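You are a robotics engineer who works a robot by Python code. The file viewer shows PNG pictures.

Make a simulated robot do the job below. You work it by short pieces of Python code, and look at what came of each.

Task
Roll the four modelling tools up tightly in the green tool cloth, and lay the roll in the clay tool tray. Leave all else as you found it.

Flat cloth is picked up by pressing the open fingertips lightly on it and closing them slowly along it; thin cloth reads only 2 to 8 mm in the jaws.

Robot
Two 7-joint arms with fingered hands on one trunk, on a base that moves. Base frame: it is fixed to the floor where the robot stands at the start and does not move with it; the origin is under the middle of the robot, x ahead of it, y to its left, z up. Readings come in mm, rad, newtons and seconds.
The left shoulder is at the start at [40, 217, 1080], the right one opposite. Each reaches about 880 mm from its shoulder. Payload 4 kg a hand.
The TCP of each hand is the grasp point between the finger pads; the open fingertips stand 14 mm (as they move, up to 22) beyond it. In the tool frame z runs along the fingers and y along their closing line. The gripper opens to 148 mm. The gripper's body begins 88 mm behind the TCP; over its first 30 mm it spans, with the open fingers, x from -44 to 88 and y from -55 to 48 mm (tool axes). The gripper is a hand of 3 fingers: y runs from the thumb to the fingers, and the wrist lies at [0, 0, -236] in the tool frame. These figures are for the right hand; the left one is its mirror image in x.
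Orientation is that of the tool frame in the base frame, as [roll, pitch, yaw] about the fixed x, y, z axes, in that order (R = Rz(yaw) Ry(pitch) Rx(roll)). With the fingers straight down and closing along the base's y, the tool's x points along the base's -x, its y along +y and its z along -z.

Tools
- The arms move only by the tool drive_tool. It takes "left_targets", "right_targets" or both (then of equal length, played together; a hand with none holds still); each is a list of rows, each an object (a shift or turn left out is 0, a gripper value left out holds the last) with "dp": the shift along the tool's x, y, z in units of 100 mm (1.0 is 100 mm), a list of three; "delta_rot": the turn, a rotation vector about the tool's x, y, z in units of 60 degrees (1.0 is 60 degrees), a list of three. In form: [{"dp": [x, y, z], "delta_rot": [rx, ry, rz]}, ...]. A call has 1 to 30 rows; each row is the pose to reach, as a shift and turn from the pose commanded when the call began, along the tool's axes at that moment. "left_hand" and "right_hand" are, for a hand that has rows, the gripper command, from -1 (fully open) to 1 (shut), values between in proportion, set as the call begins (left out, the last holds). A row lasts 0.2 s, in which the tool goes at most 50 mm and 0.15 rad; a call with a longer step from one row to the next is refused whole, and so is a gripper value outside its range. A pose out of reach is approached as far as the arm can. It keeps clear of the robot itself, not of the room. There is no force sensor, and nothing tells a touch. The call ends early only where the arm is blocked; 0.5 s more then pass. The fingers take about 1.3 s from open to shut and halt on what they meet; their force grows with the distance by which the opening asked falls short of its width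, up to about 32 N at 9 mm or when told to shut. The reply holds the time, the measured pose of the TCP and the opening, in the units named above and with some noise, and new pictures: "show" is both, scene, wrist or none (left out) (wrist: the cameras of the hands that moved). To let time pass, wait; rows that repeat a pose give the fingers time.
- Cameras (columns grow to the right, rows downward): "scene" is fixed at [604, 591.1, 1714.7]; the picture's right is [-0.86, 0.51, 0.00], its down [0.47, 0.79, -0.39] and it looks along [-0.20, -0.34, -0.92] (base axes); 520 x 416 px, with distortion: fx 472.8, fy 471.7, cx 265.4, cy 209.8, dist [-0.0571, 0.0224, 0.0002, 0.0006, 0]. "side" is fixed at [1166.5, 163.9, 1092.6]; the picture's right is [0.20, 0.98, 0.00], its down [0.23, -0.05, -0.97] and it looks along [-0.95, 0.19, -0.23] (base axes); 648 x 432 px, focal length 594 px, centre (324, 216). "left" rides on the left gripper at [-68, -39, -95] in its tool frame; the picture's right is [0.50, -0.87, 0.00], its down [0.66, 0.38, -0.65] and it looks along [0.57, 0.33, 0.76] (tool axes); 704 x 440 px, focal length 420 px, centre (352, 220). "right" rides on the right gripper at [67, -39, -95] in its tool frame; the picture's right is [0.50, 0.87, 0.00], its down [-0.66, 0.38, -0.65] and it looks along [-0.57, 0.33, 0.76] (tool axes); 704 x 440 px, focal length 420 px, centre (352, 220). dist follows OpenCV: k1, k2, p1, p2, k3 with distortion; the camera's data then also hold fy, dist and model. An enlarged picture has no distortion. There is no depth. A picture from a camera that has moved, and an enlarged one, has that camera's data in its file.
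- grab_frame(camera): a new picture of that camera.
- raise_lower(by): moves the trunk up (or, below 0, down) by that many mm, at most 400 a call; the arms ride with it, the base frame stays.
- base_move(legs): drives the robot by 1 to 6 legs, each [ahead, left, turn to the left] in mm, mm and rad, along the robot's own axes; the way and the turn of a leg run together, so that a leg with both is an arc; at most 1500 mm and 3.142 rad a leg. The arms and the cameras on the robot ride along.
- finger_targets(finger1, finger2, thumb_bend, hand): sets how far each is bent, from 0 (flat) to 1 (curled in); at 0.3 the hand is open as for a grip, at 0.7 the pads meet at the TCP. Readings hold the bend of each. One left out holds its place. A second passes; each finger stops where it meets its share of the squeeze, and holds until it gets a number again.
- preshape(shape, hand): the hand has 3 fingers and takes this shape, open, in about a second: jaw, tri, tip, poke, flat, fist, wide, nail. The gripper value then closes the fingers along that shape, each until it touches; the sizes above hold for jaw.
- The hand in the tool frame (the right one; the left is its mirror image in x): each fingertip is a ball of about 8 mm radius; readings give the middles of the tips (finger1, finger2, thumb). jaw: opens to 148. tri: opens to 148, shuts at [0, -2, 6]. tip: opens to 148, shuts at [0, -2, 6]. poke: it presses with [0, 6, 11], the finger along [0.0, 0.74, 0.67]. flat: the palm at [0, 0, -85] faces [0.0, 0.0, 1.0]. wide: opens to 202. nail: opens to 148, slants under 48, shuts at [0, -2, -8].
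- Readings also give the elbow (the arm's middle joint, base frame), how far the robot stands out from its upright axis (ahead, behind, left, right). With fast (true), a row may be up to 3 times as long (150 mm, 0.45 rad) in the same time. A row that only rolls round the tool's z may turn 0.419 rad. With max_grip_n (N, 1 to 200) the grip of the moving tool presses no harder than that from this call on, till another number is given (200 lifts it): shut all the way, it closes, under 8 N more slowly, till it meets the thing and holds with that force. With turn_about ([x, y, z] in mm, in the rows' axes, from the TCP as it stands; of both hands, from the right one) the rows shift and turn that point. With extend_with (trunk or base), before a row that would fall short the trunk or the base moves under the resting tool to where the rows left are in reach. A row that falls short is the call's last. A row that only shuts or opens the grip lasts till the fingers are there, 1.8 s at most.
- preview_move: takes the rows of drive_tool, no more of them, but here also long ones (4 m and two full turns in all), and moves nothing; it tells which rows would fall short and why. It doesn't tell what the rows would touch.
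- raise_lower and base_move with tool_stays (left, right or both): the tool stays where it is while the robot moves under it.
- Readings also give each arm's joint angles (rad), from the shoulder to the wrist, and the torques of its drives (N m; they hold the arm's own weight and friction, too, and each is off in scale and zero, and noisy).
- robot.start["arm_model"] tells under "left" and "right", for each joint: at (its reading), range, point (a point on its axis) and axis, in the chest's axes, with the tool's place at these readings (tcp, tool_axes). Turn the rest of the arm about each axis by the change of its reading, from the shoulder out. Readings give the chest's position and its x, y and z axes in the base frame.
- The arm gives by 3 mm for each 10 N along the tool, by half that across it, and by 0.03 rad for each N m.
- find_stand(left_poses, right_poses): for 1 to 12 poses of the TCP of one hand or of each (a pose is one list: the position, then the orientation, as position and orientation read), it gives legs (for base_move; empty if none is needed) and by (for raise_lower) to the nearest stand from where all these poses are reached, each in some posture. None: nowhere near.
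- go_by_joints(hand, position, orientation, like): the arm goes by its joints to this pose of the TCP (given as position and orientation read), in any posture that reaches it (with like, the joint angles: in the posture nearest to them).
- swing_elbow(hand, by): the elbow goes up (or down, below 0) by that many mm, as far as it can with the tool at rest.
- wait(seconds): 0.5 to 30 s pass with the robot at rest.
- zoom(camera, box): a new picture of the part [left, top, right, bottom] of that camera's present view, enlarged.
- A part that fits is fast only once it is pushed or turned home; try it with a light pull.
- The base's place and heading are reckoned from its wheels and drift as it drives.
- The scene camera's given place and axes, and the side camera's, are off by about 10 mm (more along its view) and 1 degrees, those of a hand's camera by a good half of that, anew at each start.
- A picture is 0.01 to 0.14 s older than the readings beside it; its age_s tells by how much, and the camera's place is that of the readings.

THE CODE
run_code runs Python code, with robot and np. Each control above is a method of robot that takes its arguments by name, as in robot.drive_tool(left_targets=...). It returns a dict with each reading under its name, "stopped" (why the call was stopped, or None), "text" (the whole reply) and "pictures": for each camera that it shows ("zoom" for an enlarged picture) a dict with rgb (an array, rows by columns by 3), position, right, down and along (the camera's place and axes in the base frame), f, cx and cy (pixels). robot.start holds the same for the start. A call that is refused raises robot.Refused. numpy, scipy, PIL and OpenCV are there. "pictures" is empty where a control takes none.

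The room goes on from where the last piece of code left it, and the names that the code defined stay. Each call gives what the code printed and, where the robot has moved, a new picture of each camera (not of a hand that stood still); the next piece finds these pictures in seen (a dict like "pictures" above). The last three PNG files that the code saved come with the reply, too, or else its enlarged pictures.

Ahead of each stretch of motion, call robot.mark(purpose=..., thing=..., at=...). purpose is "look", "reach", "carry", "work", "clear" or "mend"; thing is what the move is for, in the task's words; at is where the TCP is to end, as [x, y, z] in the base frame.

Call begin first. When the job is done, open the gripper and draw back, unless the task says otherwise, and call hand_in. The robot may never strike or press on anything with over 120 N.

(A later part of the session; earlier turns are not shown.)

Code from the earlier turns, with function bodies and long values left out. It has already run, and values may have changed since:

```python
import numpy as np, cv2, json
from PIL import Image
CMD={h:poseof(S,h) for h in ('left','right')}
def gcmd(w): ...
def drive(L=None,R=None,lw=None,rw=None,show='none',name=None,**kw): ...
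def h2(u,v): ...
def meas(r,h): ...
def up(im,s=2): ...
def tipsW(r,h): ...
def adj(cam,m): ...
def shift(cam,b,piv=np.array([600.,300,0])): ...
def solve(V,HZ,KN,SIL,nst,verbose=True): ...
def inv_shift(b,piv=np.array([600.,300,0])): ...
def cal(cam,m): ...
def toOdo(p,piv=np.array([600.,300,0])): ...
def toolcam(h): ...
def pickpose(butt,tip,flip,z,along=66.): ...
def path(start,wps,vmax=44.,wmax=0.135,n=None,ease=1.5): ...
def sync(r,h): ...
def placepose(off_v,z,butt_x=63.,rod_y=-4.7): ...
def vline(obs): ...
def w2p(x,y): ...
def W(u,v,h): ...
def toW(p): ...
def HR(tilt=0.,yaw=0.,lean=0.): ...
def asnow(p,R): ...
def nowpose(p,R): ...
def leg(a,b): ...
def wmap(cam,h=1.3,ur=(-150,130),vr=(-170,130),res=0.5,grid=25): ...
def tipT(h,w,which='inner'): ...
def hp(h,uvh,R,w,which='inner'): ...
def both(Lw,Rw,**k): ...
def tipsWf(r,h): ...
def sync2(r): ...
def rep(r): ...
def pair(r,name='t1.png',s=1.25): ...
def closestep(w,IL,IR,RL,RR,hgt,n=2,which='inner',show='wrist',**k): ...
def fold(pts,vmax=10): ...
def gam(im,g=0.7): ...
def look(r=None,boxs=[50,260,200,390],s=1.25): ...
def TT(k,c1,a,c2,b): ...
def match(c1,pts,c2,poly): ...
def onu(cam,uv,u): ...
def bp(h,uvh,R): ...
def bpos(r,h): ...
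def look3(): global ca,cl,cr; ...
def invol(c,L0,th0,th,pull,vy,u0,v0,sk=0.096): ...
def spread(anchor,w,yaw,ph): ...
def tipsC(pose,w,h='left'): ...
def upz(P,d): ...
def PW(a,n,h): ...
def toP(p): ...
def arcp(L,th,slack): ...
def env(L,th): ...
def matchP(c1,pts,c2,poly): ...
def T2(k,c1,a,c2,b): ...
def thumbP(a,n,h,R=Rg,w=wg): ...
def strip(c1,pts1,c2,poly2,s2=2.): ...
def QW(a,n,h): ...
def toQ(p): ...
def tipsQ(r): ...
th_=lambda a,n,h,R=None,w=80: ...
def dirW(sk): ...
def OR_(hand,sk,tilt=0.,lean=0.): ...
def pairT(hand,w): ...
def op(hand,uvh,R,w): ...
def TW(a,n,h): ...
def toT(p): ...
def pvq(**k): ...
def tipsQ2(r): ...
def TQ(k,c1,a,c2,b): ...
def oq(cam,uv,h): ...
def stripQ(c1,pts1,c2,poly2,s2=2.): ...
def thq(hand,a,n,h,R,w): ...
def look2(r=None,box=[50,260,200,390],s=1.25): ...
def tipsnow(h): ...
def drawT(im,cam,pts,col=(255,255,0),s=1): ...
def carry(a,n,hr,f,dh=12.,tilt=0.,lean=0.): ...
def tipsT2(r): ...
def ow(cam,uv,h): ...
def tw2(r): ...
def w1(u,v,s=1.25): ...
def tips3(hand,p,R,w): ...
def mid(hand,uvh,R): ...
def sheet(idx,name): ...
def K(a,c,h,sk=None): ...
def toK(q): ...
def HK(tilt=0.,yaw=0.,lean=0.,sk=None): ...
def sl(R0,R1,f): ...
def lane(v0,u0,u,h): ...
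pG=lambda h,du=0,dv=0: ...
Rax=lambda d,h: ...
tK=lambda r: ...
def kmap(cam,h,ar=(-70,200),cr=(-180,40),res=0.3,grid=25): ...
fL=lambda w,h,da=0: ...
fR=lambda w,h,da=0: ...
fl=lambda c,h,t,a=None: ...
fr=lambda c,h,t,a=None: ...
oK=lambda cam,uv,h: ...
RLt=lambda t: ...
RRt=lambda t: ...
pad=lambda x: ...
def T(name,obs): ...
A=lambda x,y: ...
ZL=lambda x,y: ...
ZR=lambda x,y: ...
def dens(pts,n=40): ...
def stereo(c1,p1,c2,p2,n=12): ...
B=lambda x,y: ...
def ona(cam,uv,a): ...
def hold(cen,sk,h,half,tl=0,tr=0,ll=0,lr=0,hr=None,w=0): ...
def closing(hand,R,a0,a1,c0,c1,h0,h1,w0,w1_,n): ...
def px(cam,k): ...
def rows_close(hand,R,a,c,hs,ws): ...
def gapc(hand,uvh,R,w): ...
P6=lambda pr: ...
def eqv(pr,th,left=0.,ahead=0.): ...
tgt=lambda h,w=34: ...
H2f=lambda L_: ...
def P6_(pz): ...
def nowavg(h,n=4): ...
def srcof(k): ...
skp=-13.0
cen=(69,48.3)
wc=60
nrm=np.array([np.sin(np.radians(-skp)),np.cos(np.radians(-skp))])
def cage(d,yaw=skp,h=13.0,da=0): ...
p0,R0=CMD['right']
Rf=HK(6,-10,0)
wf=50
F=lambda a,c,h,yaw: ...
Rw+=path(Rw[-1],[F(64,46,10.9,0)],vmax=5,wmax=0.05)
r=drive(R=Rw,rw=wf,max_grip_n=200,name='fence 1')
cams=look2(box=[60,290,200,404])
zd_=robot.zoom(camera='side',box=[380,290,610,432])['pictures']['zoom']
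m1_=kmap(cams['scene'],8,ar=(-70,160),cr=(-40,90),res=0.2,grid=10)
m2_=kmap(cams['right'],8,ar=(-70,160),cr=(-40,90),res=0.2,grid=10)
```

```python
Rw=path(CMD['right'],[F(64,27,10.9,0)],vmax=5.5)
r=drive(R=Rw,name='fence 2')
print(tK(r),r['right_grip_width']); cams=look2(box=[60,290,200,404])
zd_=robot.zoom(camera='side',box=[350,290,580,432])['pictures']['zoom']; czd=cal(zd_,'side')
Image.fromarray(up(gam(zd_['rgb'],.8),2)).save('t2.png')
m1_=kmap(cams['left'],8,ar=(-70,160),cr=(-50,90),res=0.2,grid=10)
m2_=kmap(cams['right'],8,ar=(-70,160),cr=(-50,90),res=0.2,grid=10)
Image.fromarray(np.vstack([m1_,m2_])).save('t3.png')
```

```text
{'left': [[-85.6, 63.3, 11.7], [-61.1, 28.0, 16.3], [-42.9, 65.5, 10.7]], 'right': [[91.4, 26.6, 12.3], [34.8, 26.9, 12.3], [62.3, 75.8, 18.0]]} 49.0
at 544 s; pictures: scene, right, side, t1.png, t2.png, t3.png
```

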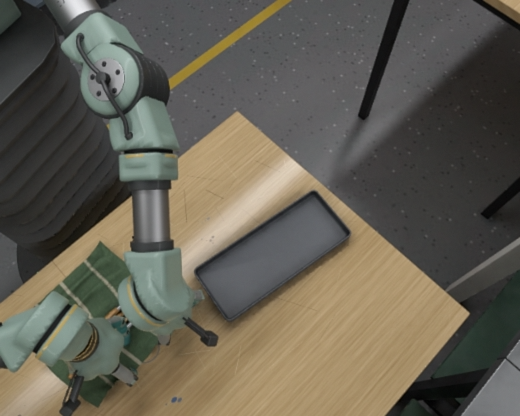

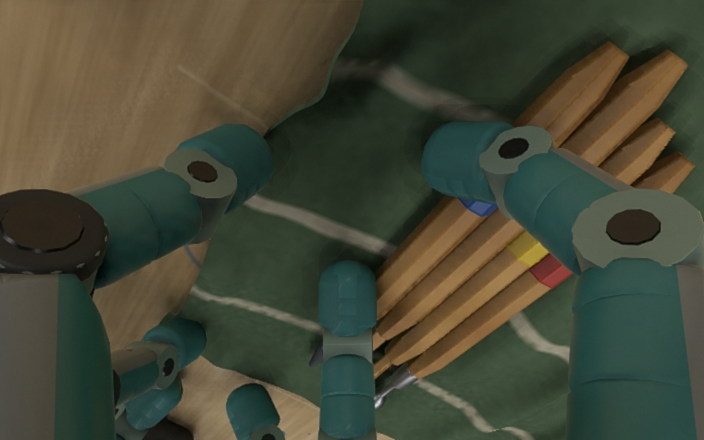

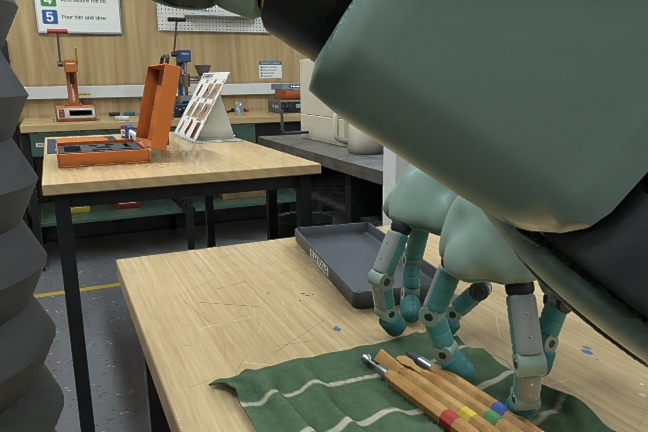

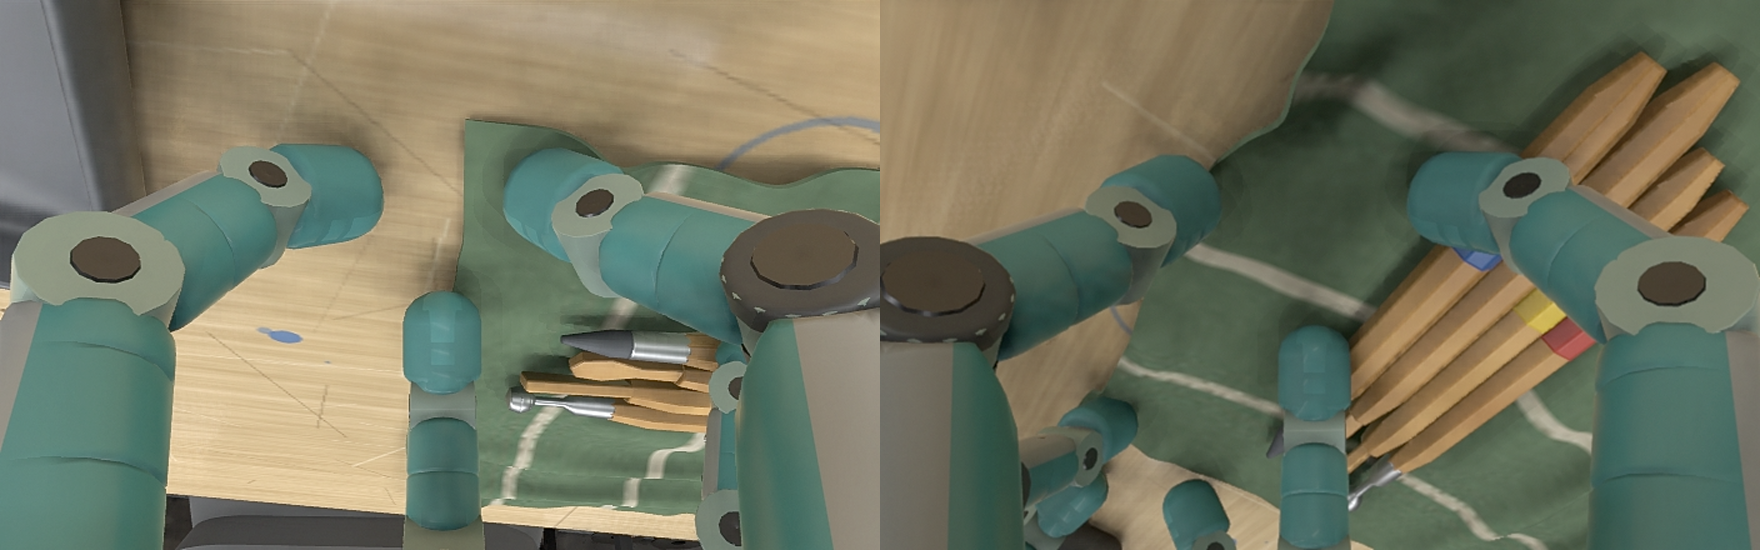

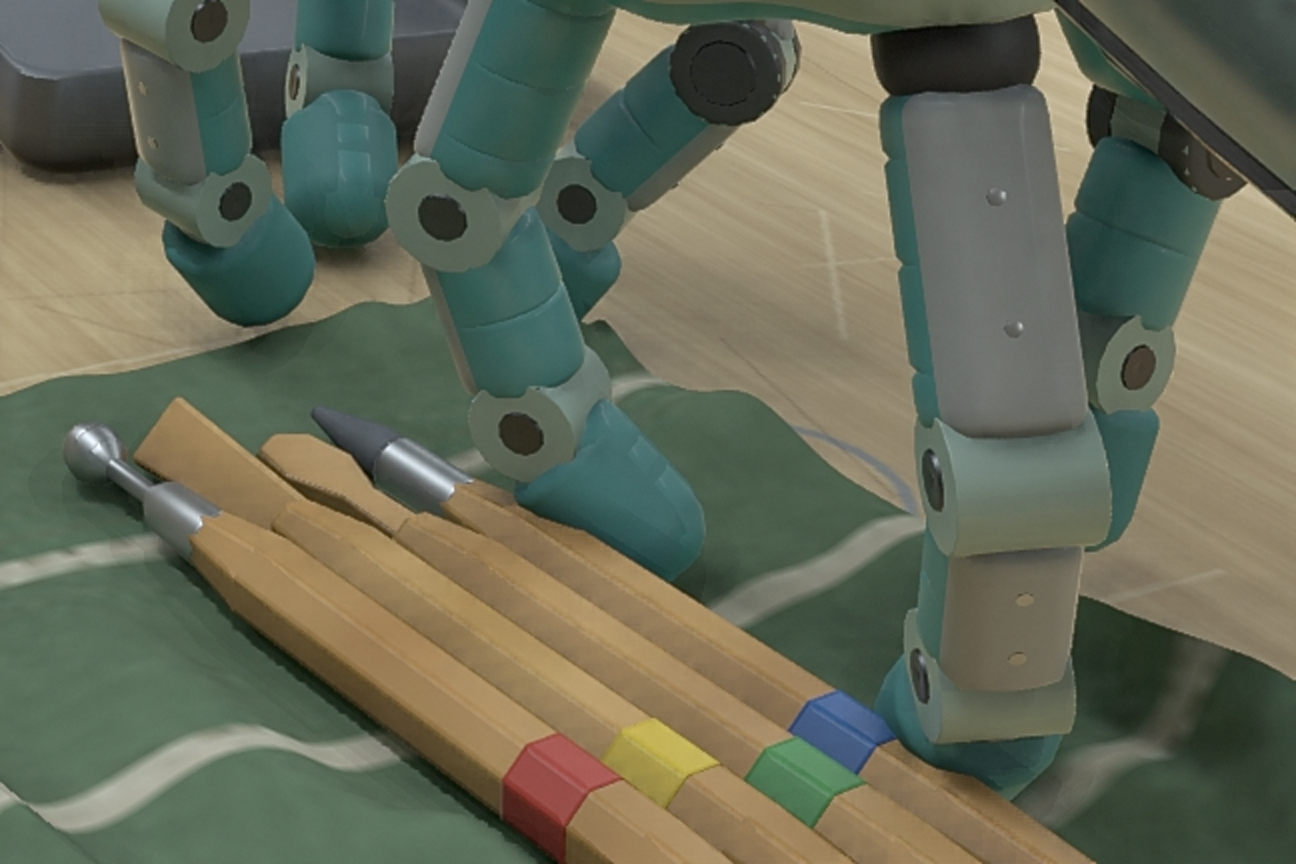

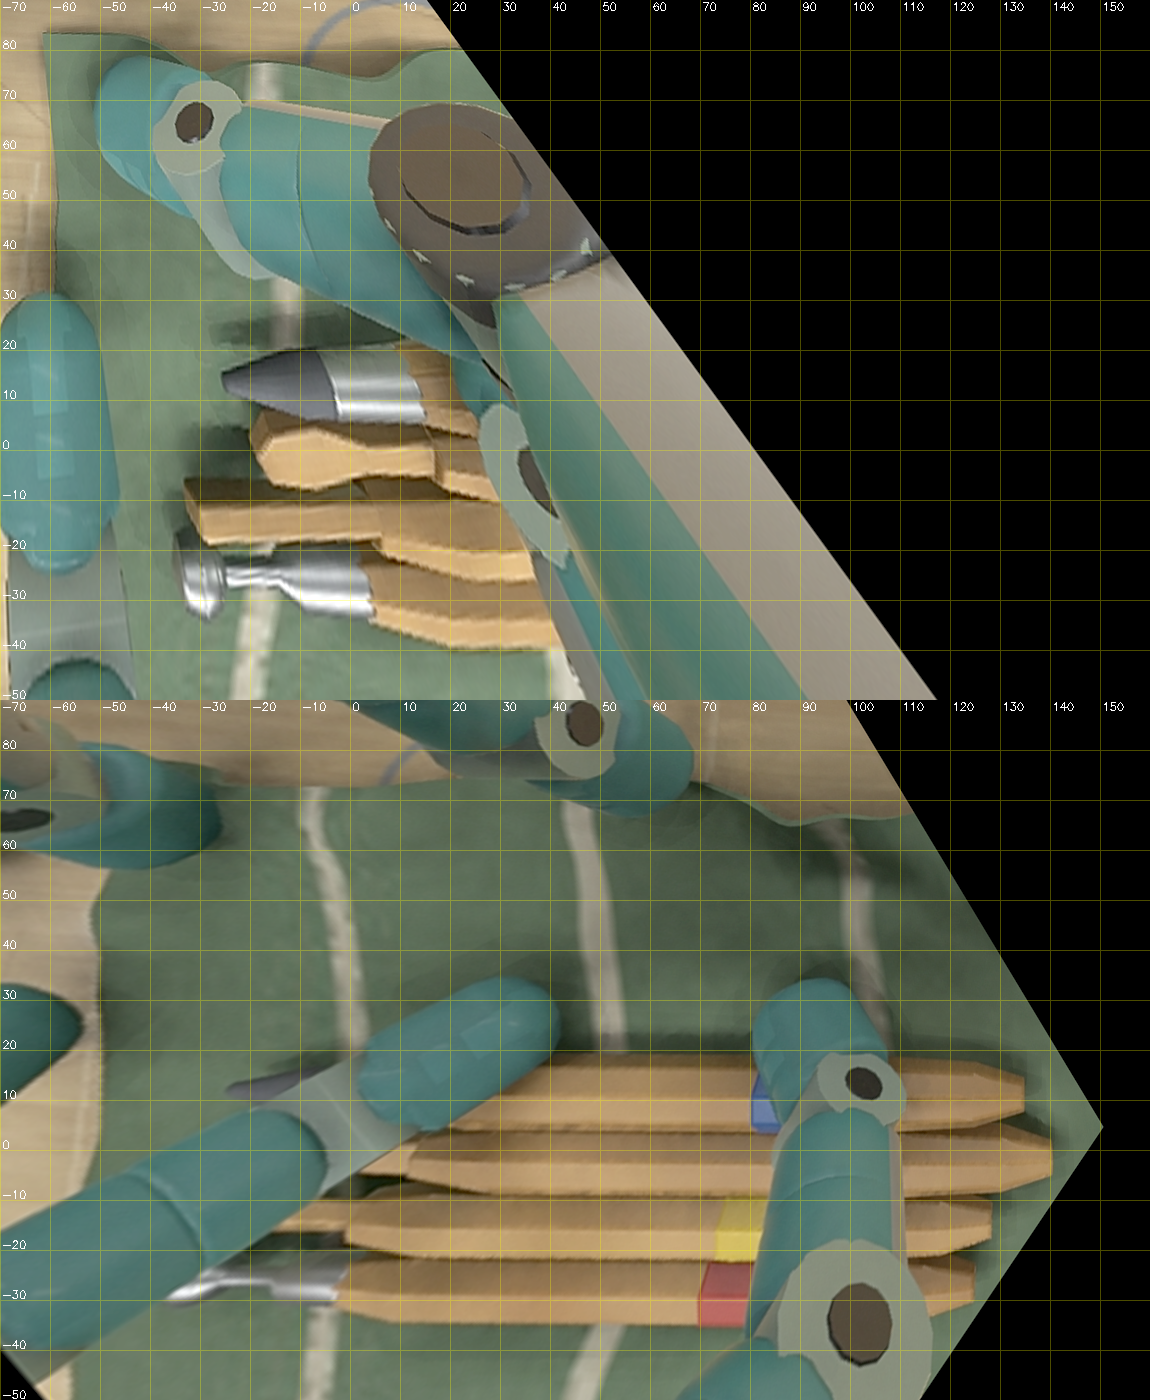

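```python
Ri=HK(6,0,0)
I=lambda a,c,h: hp('right',K(a,c,h),Ri,50,'inner')
Rw=path(CMD['right'],[I(42,31,20)+(10,),I(100,30,30)+(40,),I(146,14,28)+(34,),I(153,-3.5,22)+(16,),I(152.5,-4,12.2)+(8,)])
Rw+=path(Rw[-1],[I(130,-4,11.4)],vmax=7)
print(len(Rw),pvq(R=Rw))
robot.mark(purpose='mend',thing='green modelling tool, pushed level with the others',at=[float(x) for x in Rw[-1][0]])
r=drive(R=Rw,name='push green butt')
print(tK(r),r['right_grip_width']); cams=look2(box=[60,290,200,404])
m1_=kmap(cams['scene'],8,ar=(-70,170),cr=(-50,90),res=0.2,grid=10)
m2_=kmap(cams['right'],8,ar=(-70,170),cr=(-50,90),res=0.2,grid=10)
Image.fromarray(np.vstack([m1_,m2_])).save('t3.png')
```

```text
14 every row is in reach
{'left': [[-85.6, 63.3, 11.8], [-61.1, 28.0, 16.4], [-42.9, 65.5, 10.8]], 'right': [[186.0, -5.5, 11.4], [128.1, -5.9, 11.7], [156.9, 43.6, 17.1]]} 50.0
at 547 s; pictures: scene, right, side, t1.png, t2.png, t3.png
```

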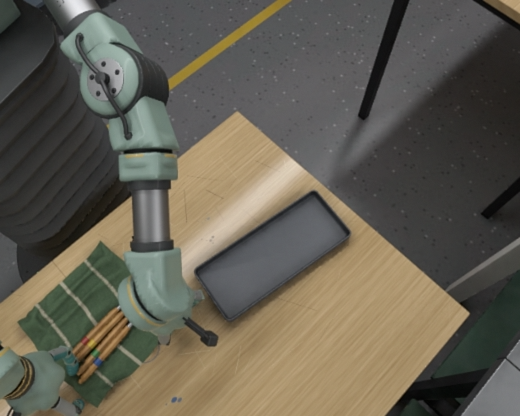

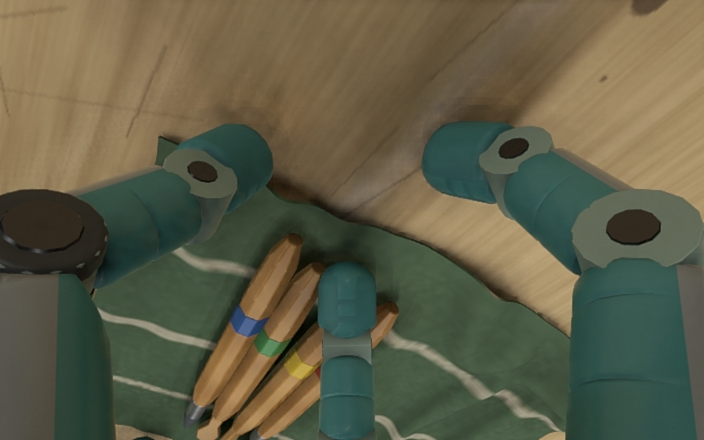

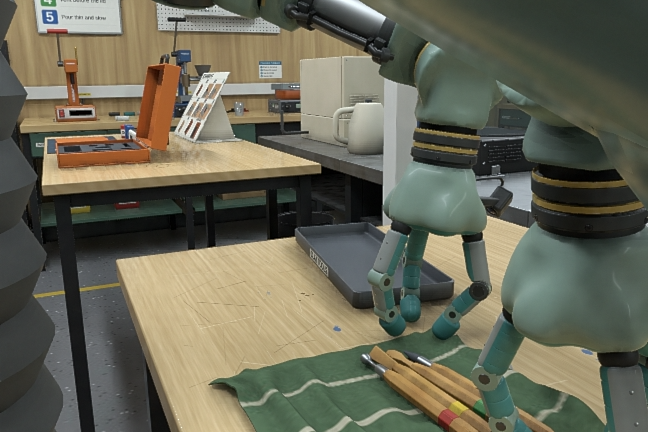

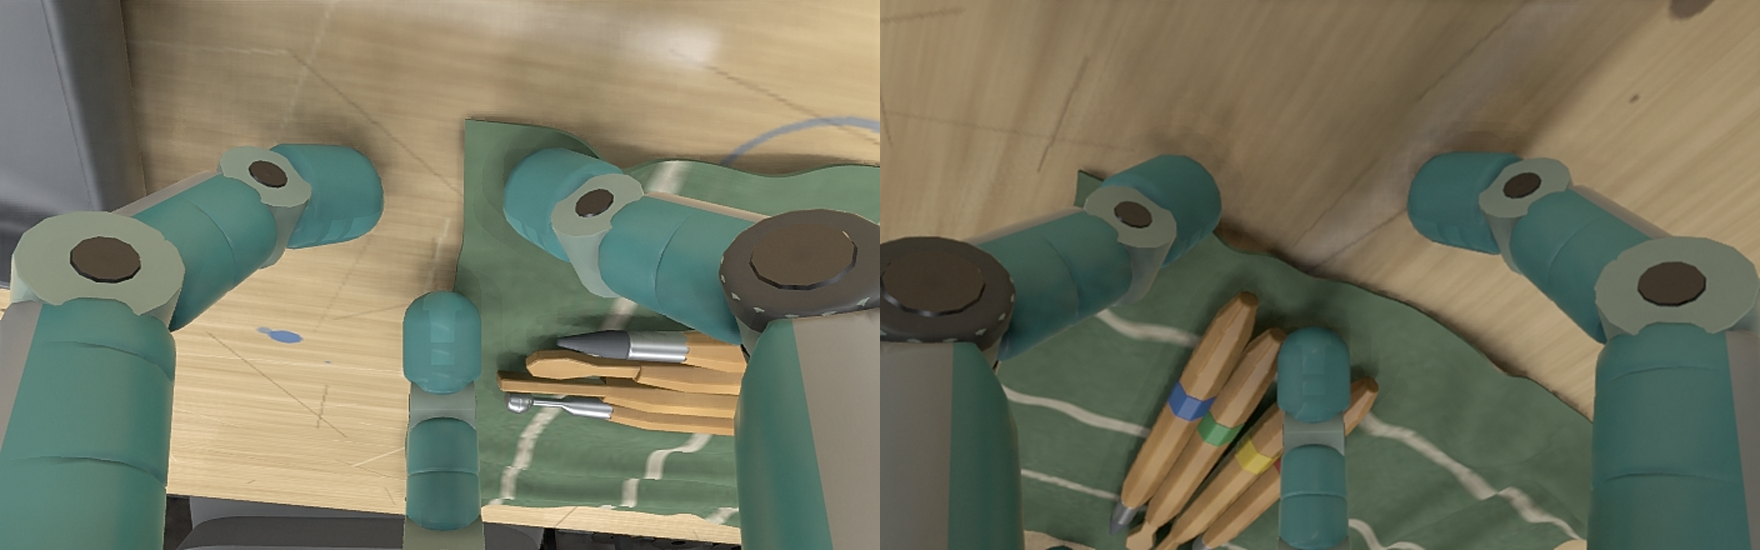

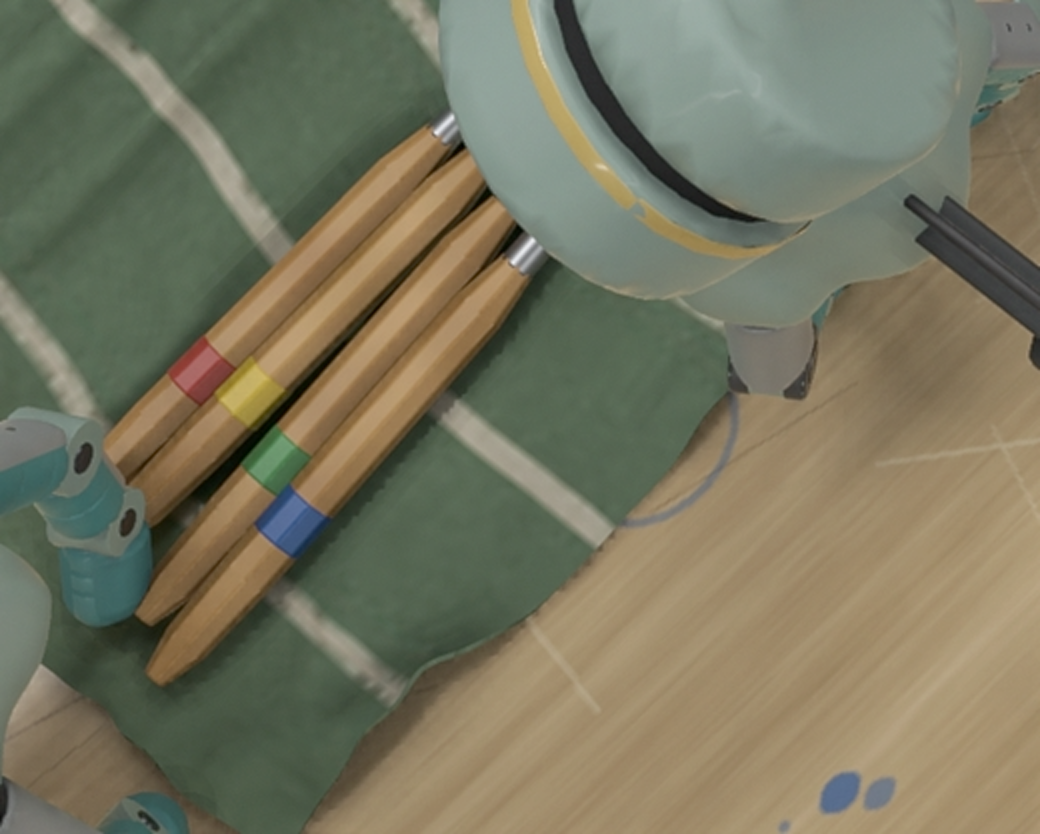

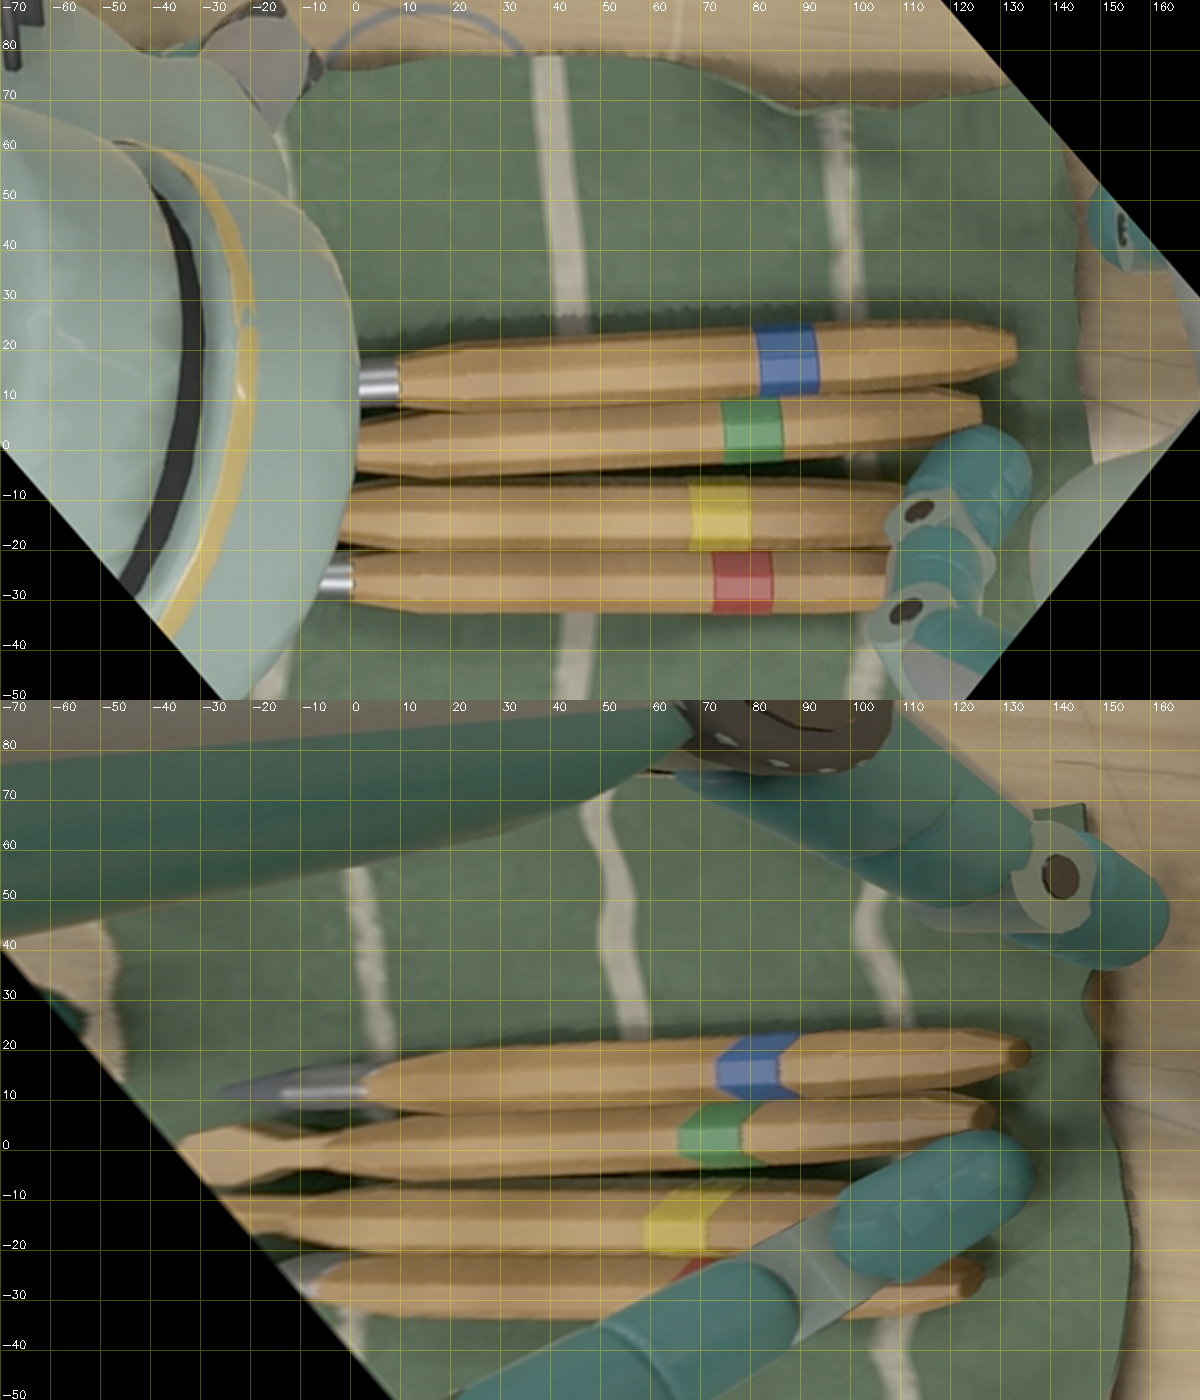

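```python
off=np.array([1.2,1.2])   # the last reading stood this much short of the aim
J=lambda a,c,h: I(a+off[0],c+off[1],h)
Rw=path(CMD['right'],[J(135,-4,11.4),J(137,3,11.4),J(134.5,6,11.4),J(129.5,2,11.4)],vmax=6,ease=1.0)
Rw+=path(Rw[-1],[J(131,5,11.4)+(5,),J(130,22,11.4)+(9,),J(123,47,11.6)+(10,)],ease=1.2)
print(len(Rw),pvq(R=Rw))
robot.mark(purpose='mend',thing='blue modelling tool, swung clear of the row',at=[float(x) for x in Rw[-1][0]])
r=drive(R=Rw,name='swing blue')
print(tK(r),r['right_grip_width']); cams=look2(box=[60,290,200,404])
m1_=kmap(cams['scene'],8,ar=(-70,170),cr=(-50,90),res=0.2,grid=10)
m2_=kmap(cams['right'],8,ar=(-70,170),cr=(-50,90),res=0.2,grid=10)
Image.fromarray(np.vstack([m1_,m2_])).save('t3.png')
```

```text
13 every row is in reach
{'left': [[-85.3, 63.5, 11.6], [-61.0, 28.1, 16.3], [-43.9, 65.2, 10.9]], 'right': [[181.4, 47.1, 10.2], [123.5, 47.3, 10.3], [152.3, 96.9, 15.6]]} 49.2
at 550 s; pictures: scene, right, side, t1.png, t2.png, t3.png
```

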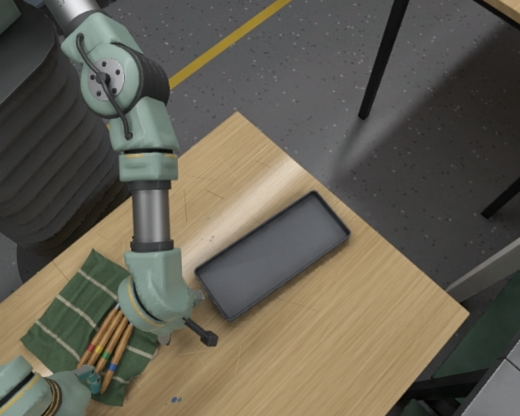

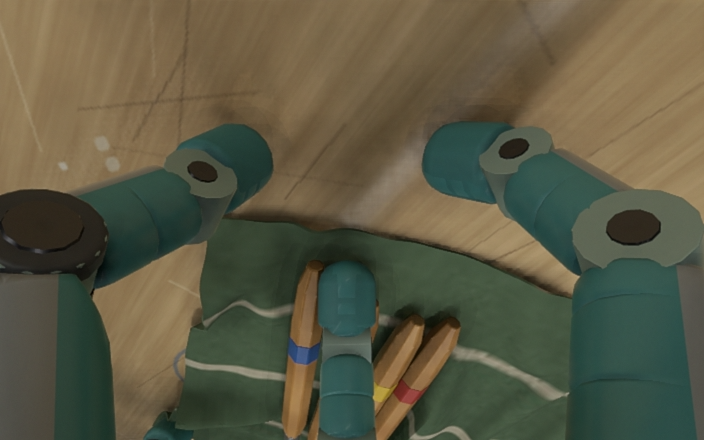

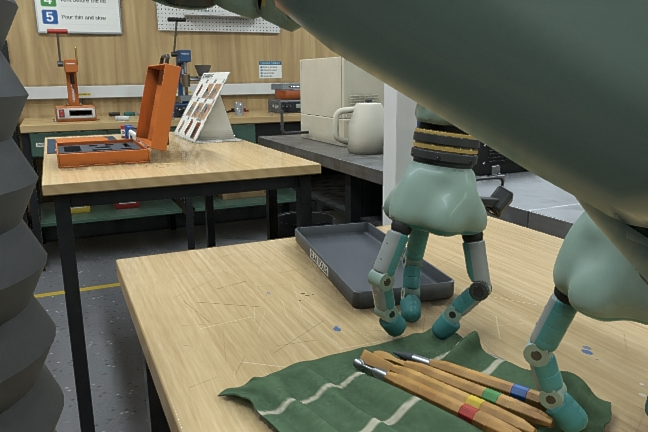

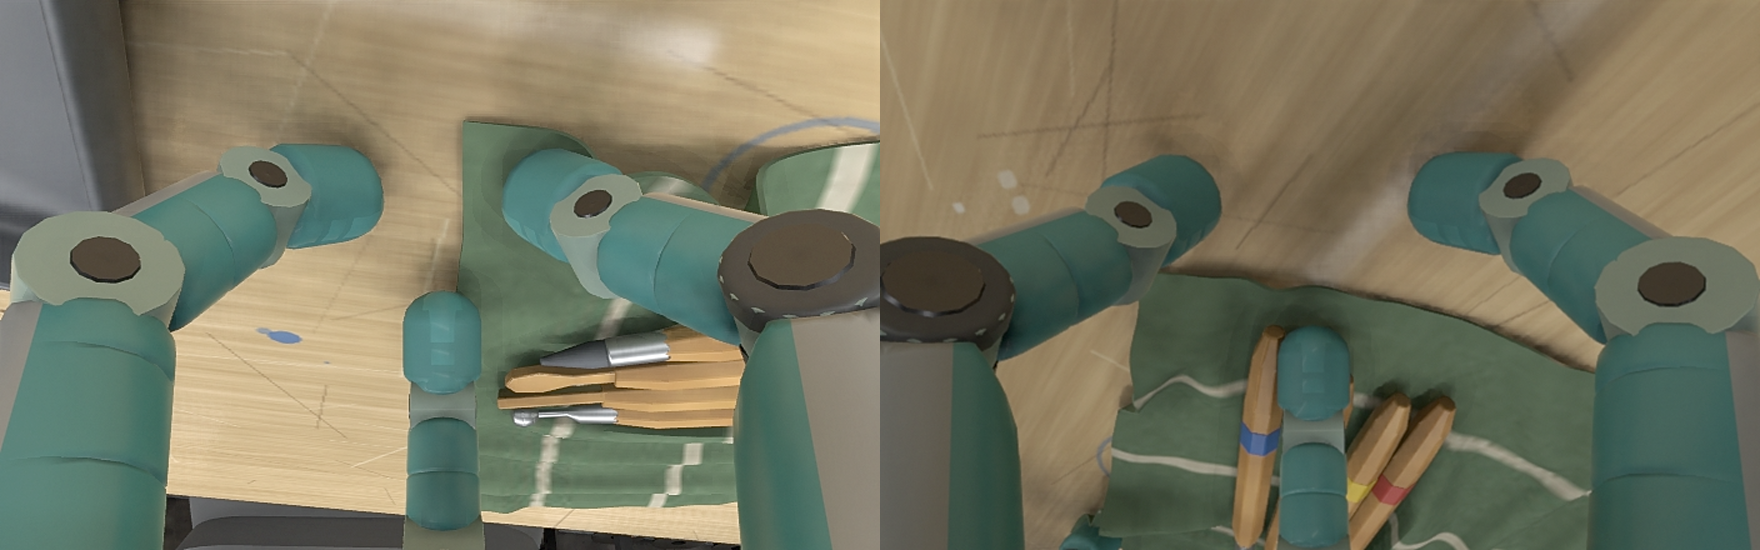

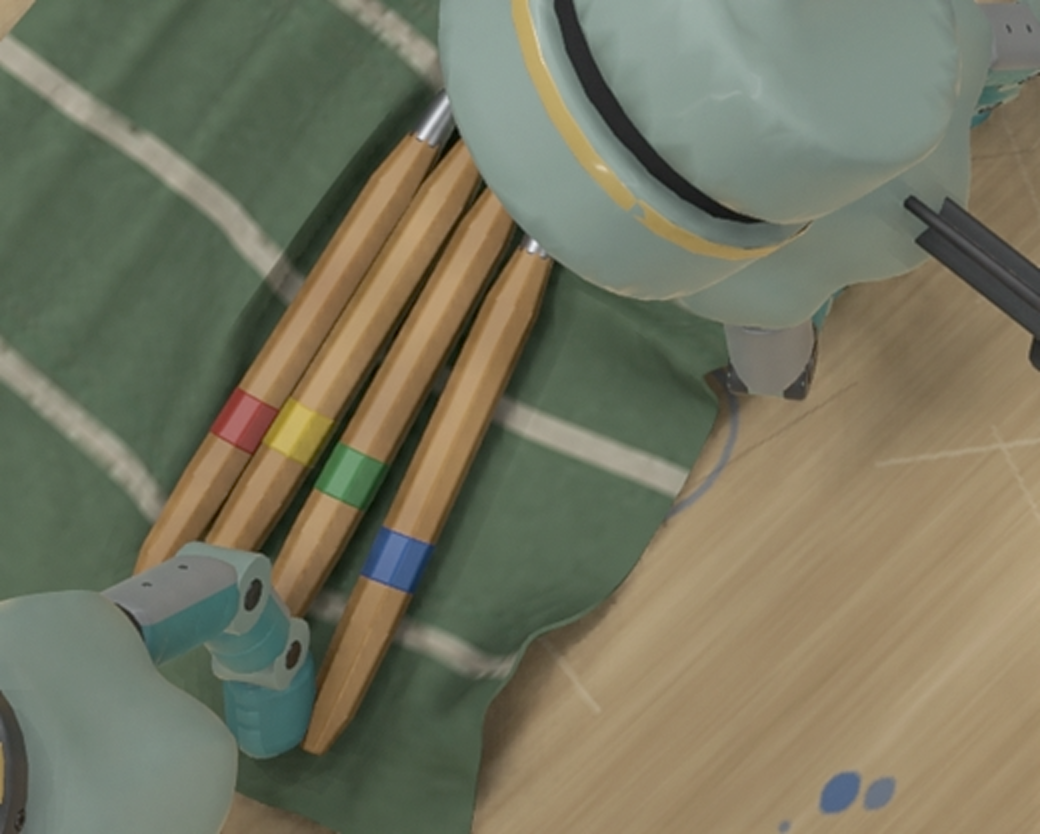

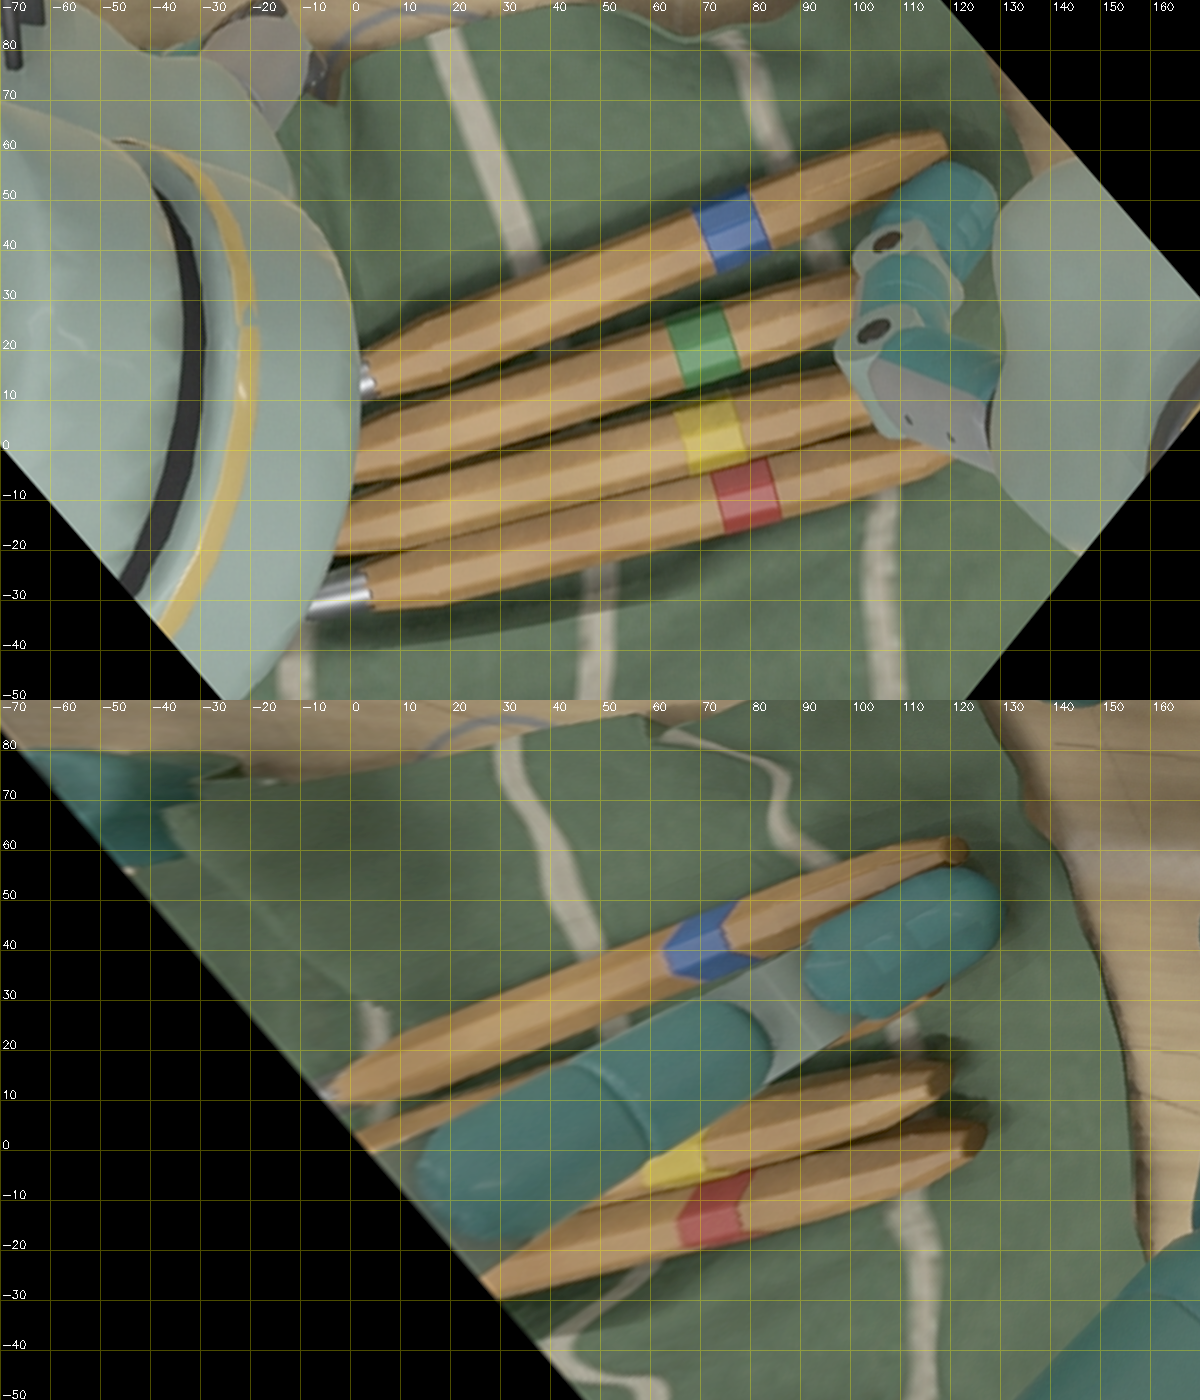

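```python
zs_=robot.zoom(camera='scene',box=[5,230,215,416])['pictures']['zoom']; czs=cal(zs_,'scene')
Image.fromarray(kmap(czs,2,ar=(-110,220),cr=(-200,130),res=0.33)).save('t1.png')
zd_=robot.zoom(camera='side',box=[200,290,630,432])['pictures']['zoom']; czd=cal(zd_,'side')
Image.fromarray(up(gam(zd_['rgb'],.8),2)).save('t2.png')
zd_=robot.zoom(camera='side',box=[400,310,630,432])['pictures']['zoom']; czd=cal(zd_,'side')
Image.fromarray(up(gam(zd_['rgb'],.8),2)).save('t3.png')
```

```text
at 550 s; pictures: t1.png, t2.png, t3.png
```

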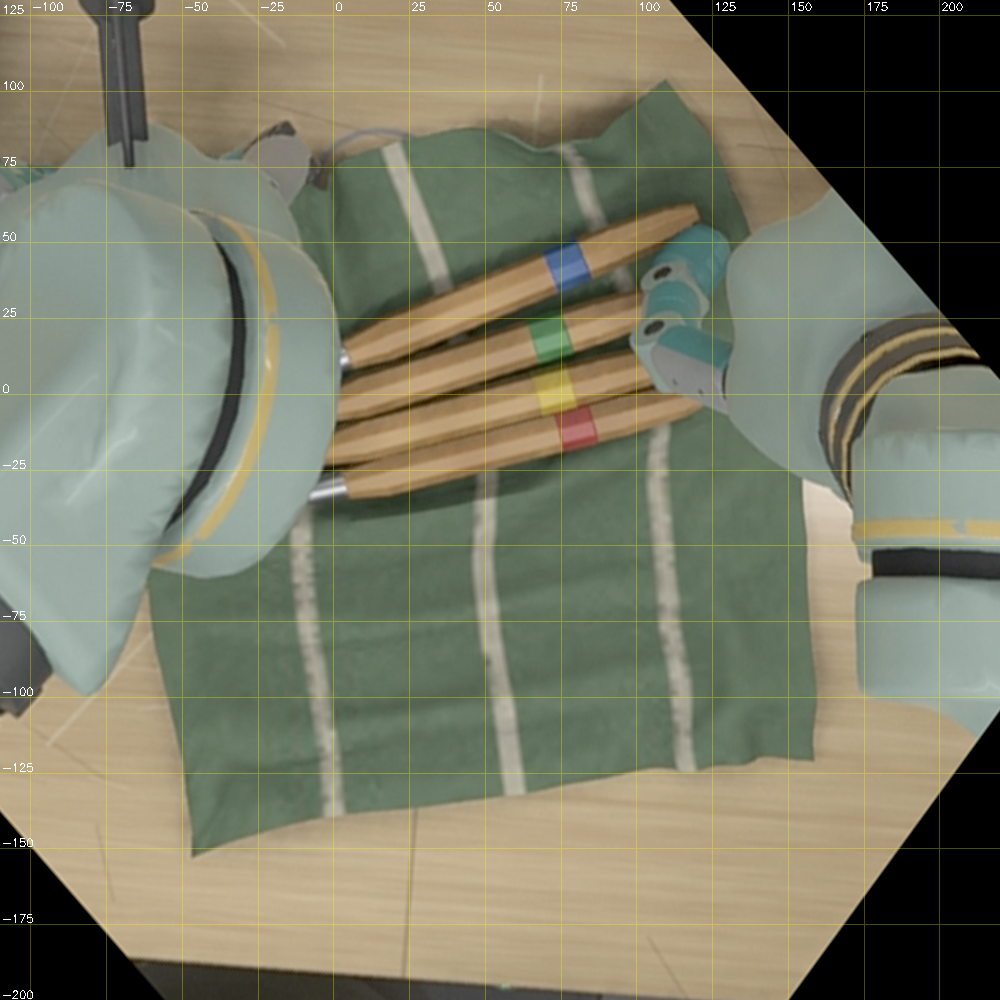

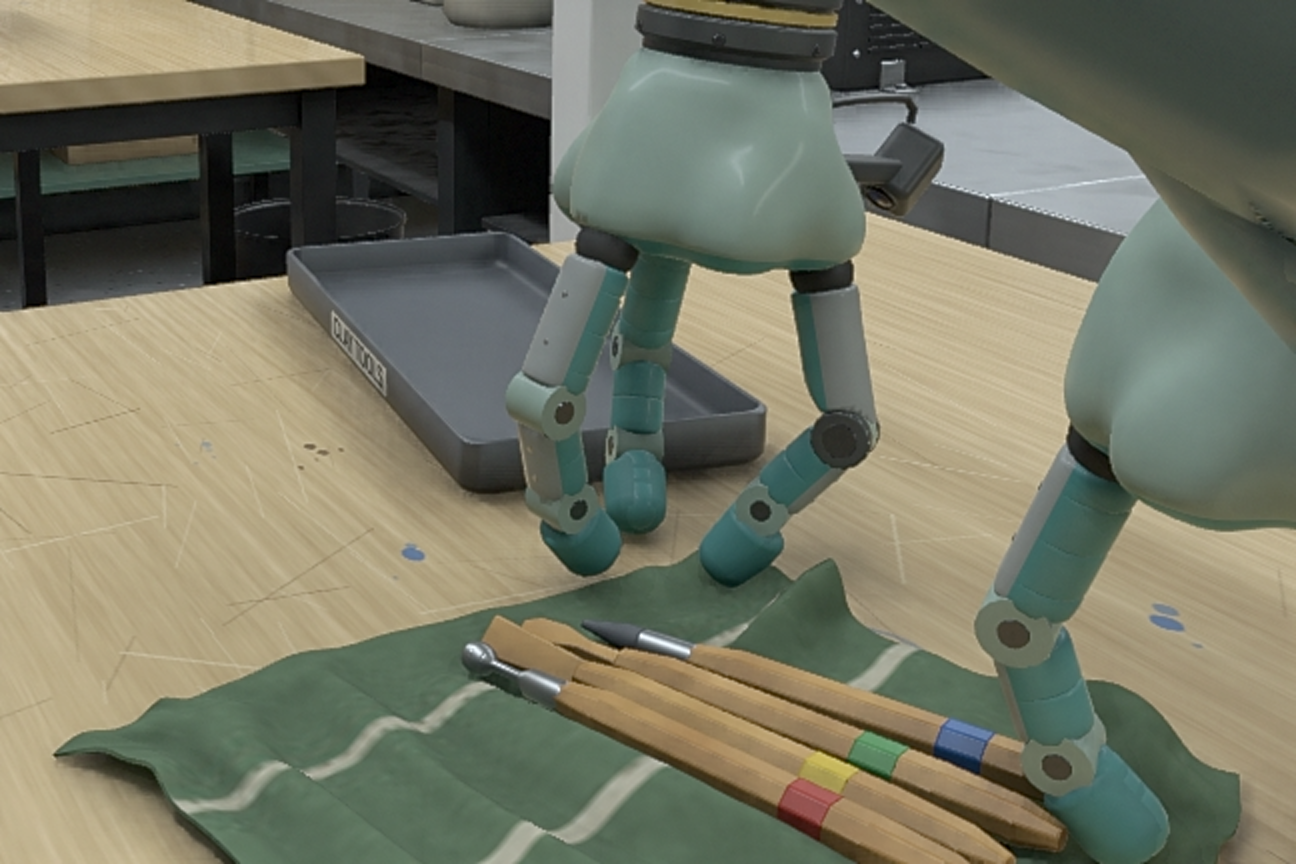

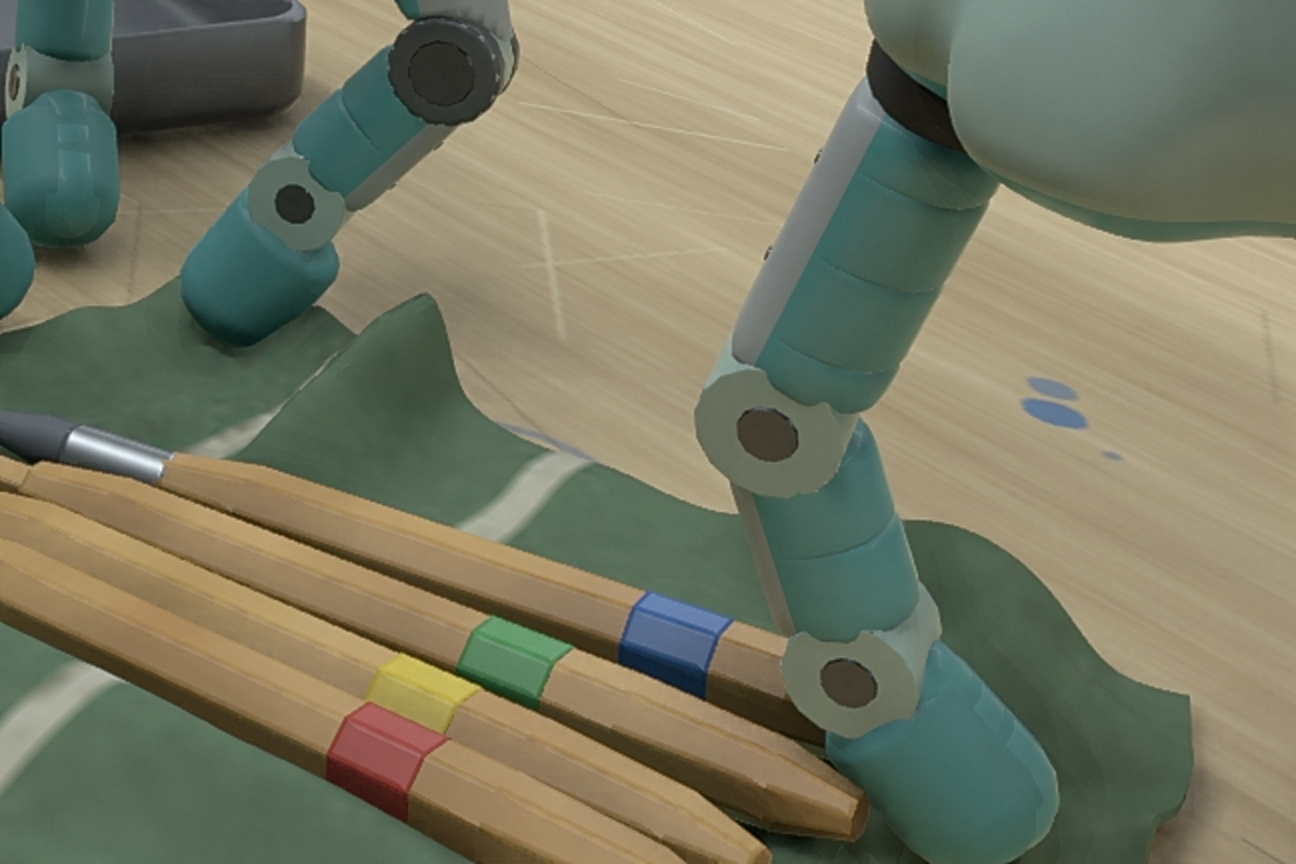

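```python
Rw=path(CMD['right'],[J(124.5,46,10.4)+(4,),J(132,36,10.4)+(8,),J(138,22,10.4)+(8,)])
robot.mark(purpose='mend',thing='green tool cloth, slid straight again',at=[float(x) for x in Rw[-1][0]])
r=drive(R=Rw,name='undo turn')
print(tK(r),r['right_grip_width']); cams=look2(box=[5,230,215,416])
Image.fromarray(kmap(cams['scene'],2,ar=(-110,220),cr=(-200,130),res=0.33)).save('t2.png')
zs_=robot.zoom(camera='scene',box=[60,290,200,404])['pictures']['zoom']; czs=cal(zs_,'scene')
m1_=kmap(czs,8,ar=(-70,170),cr=(-50,90),res=0.2,grid=10)
m2_=kmap(cams['right'],8,ar=(-70,170),cr=(-50,90),res=0.2,grid=10)
Image.fromarray(np.vstack([m1_,m2_])).save('t3.png')
```

```text
{'left': [[-85.6, 63.2, 11.5], [-61.2, 27.9, 16.1], [-42.7, 65.9, 10.2]], 'right': [[195.6, 21.7, 11.3], [138.6, 21.4, 12.8], [166.4, 71.4, 16.8]]} 50.2
at 552 s; pictures: scene, right, side, t1.png, t2.png, t3.png
```

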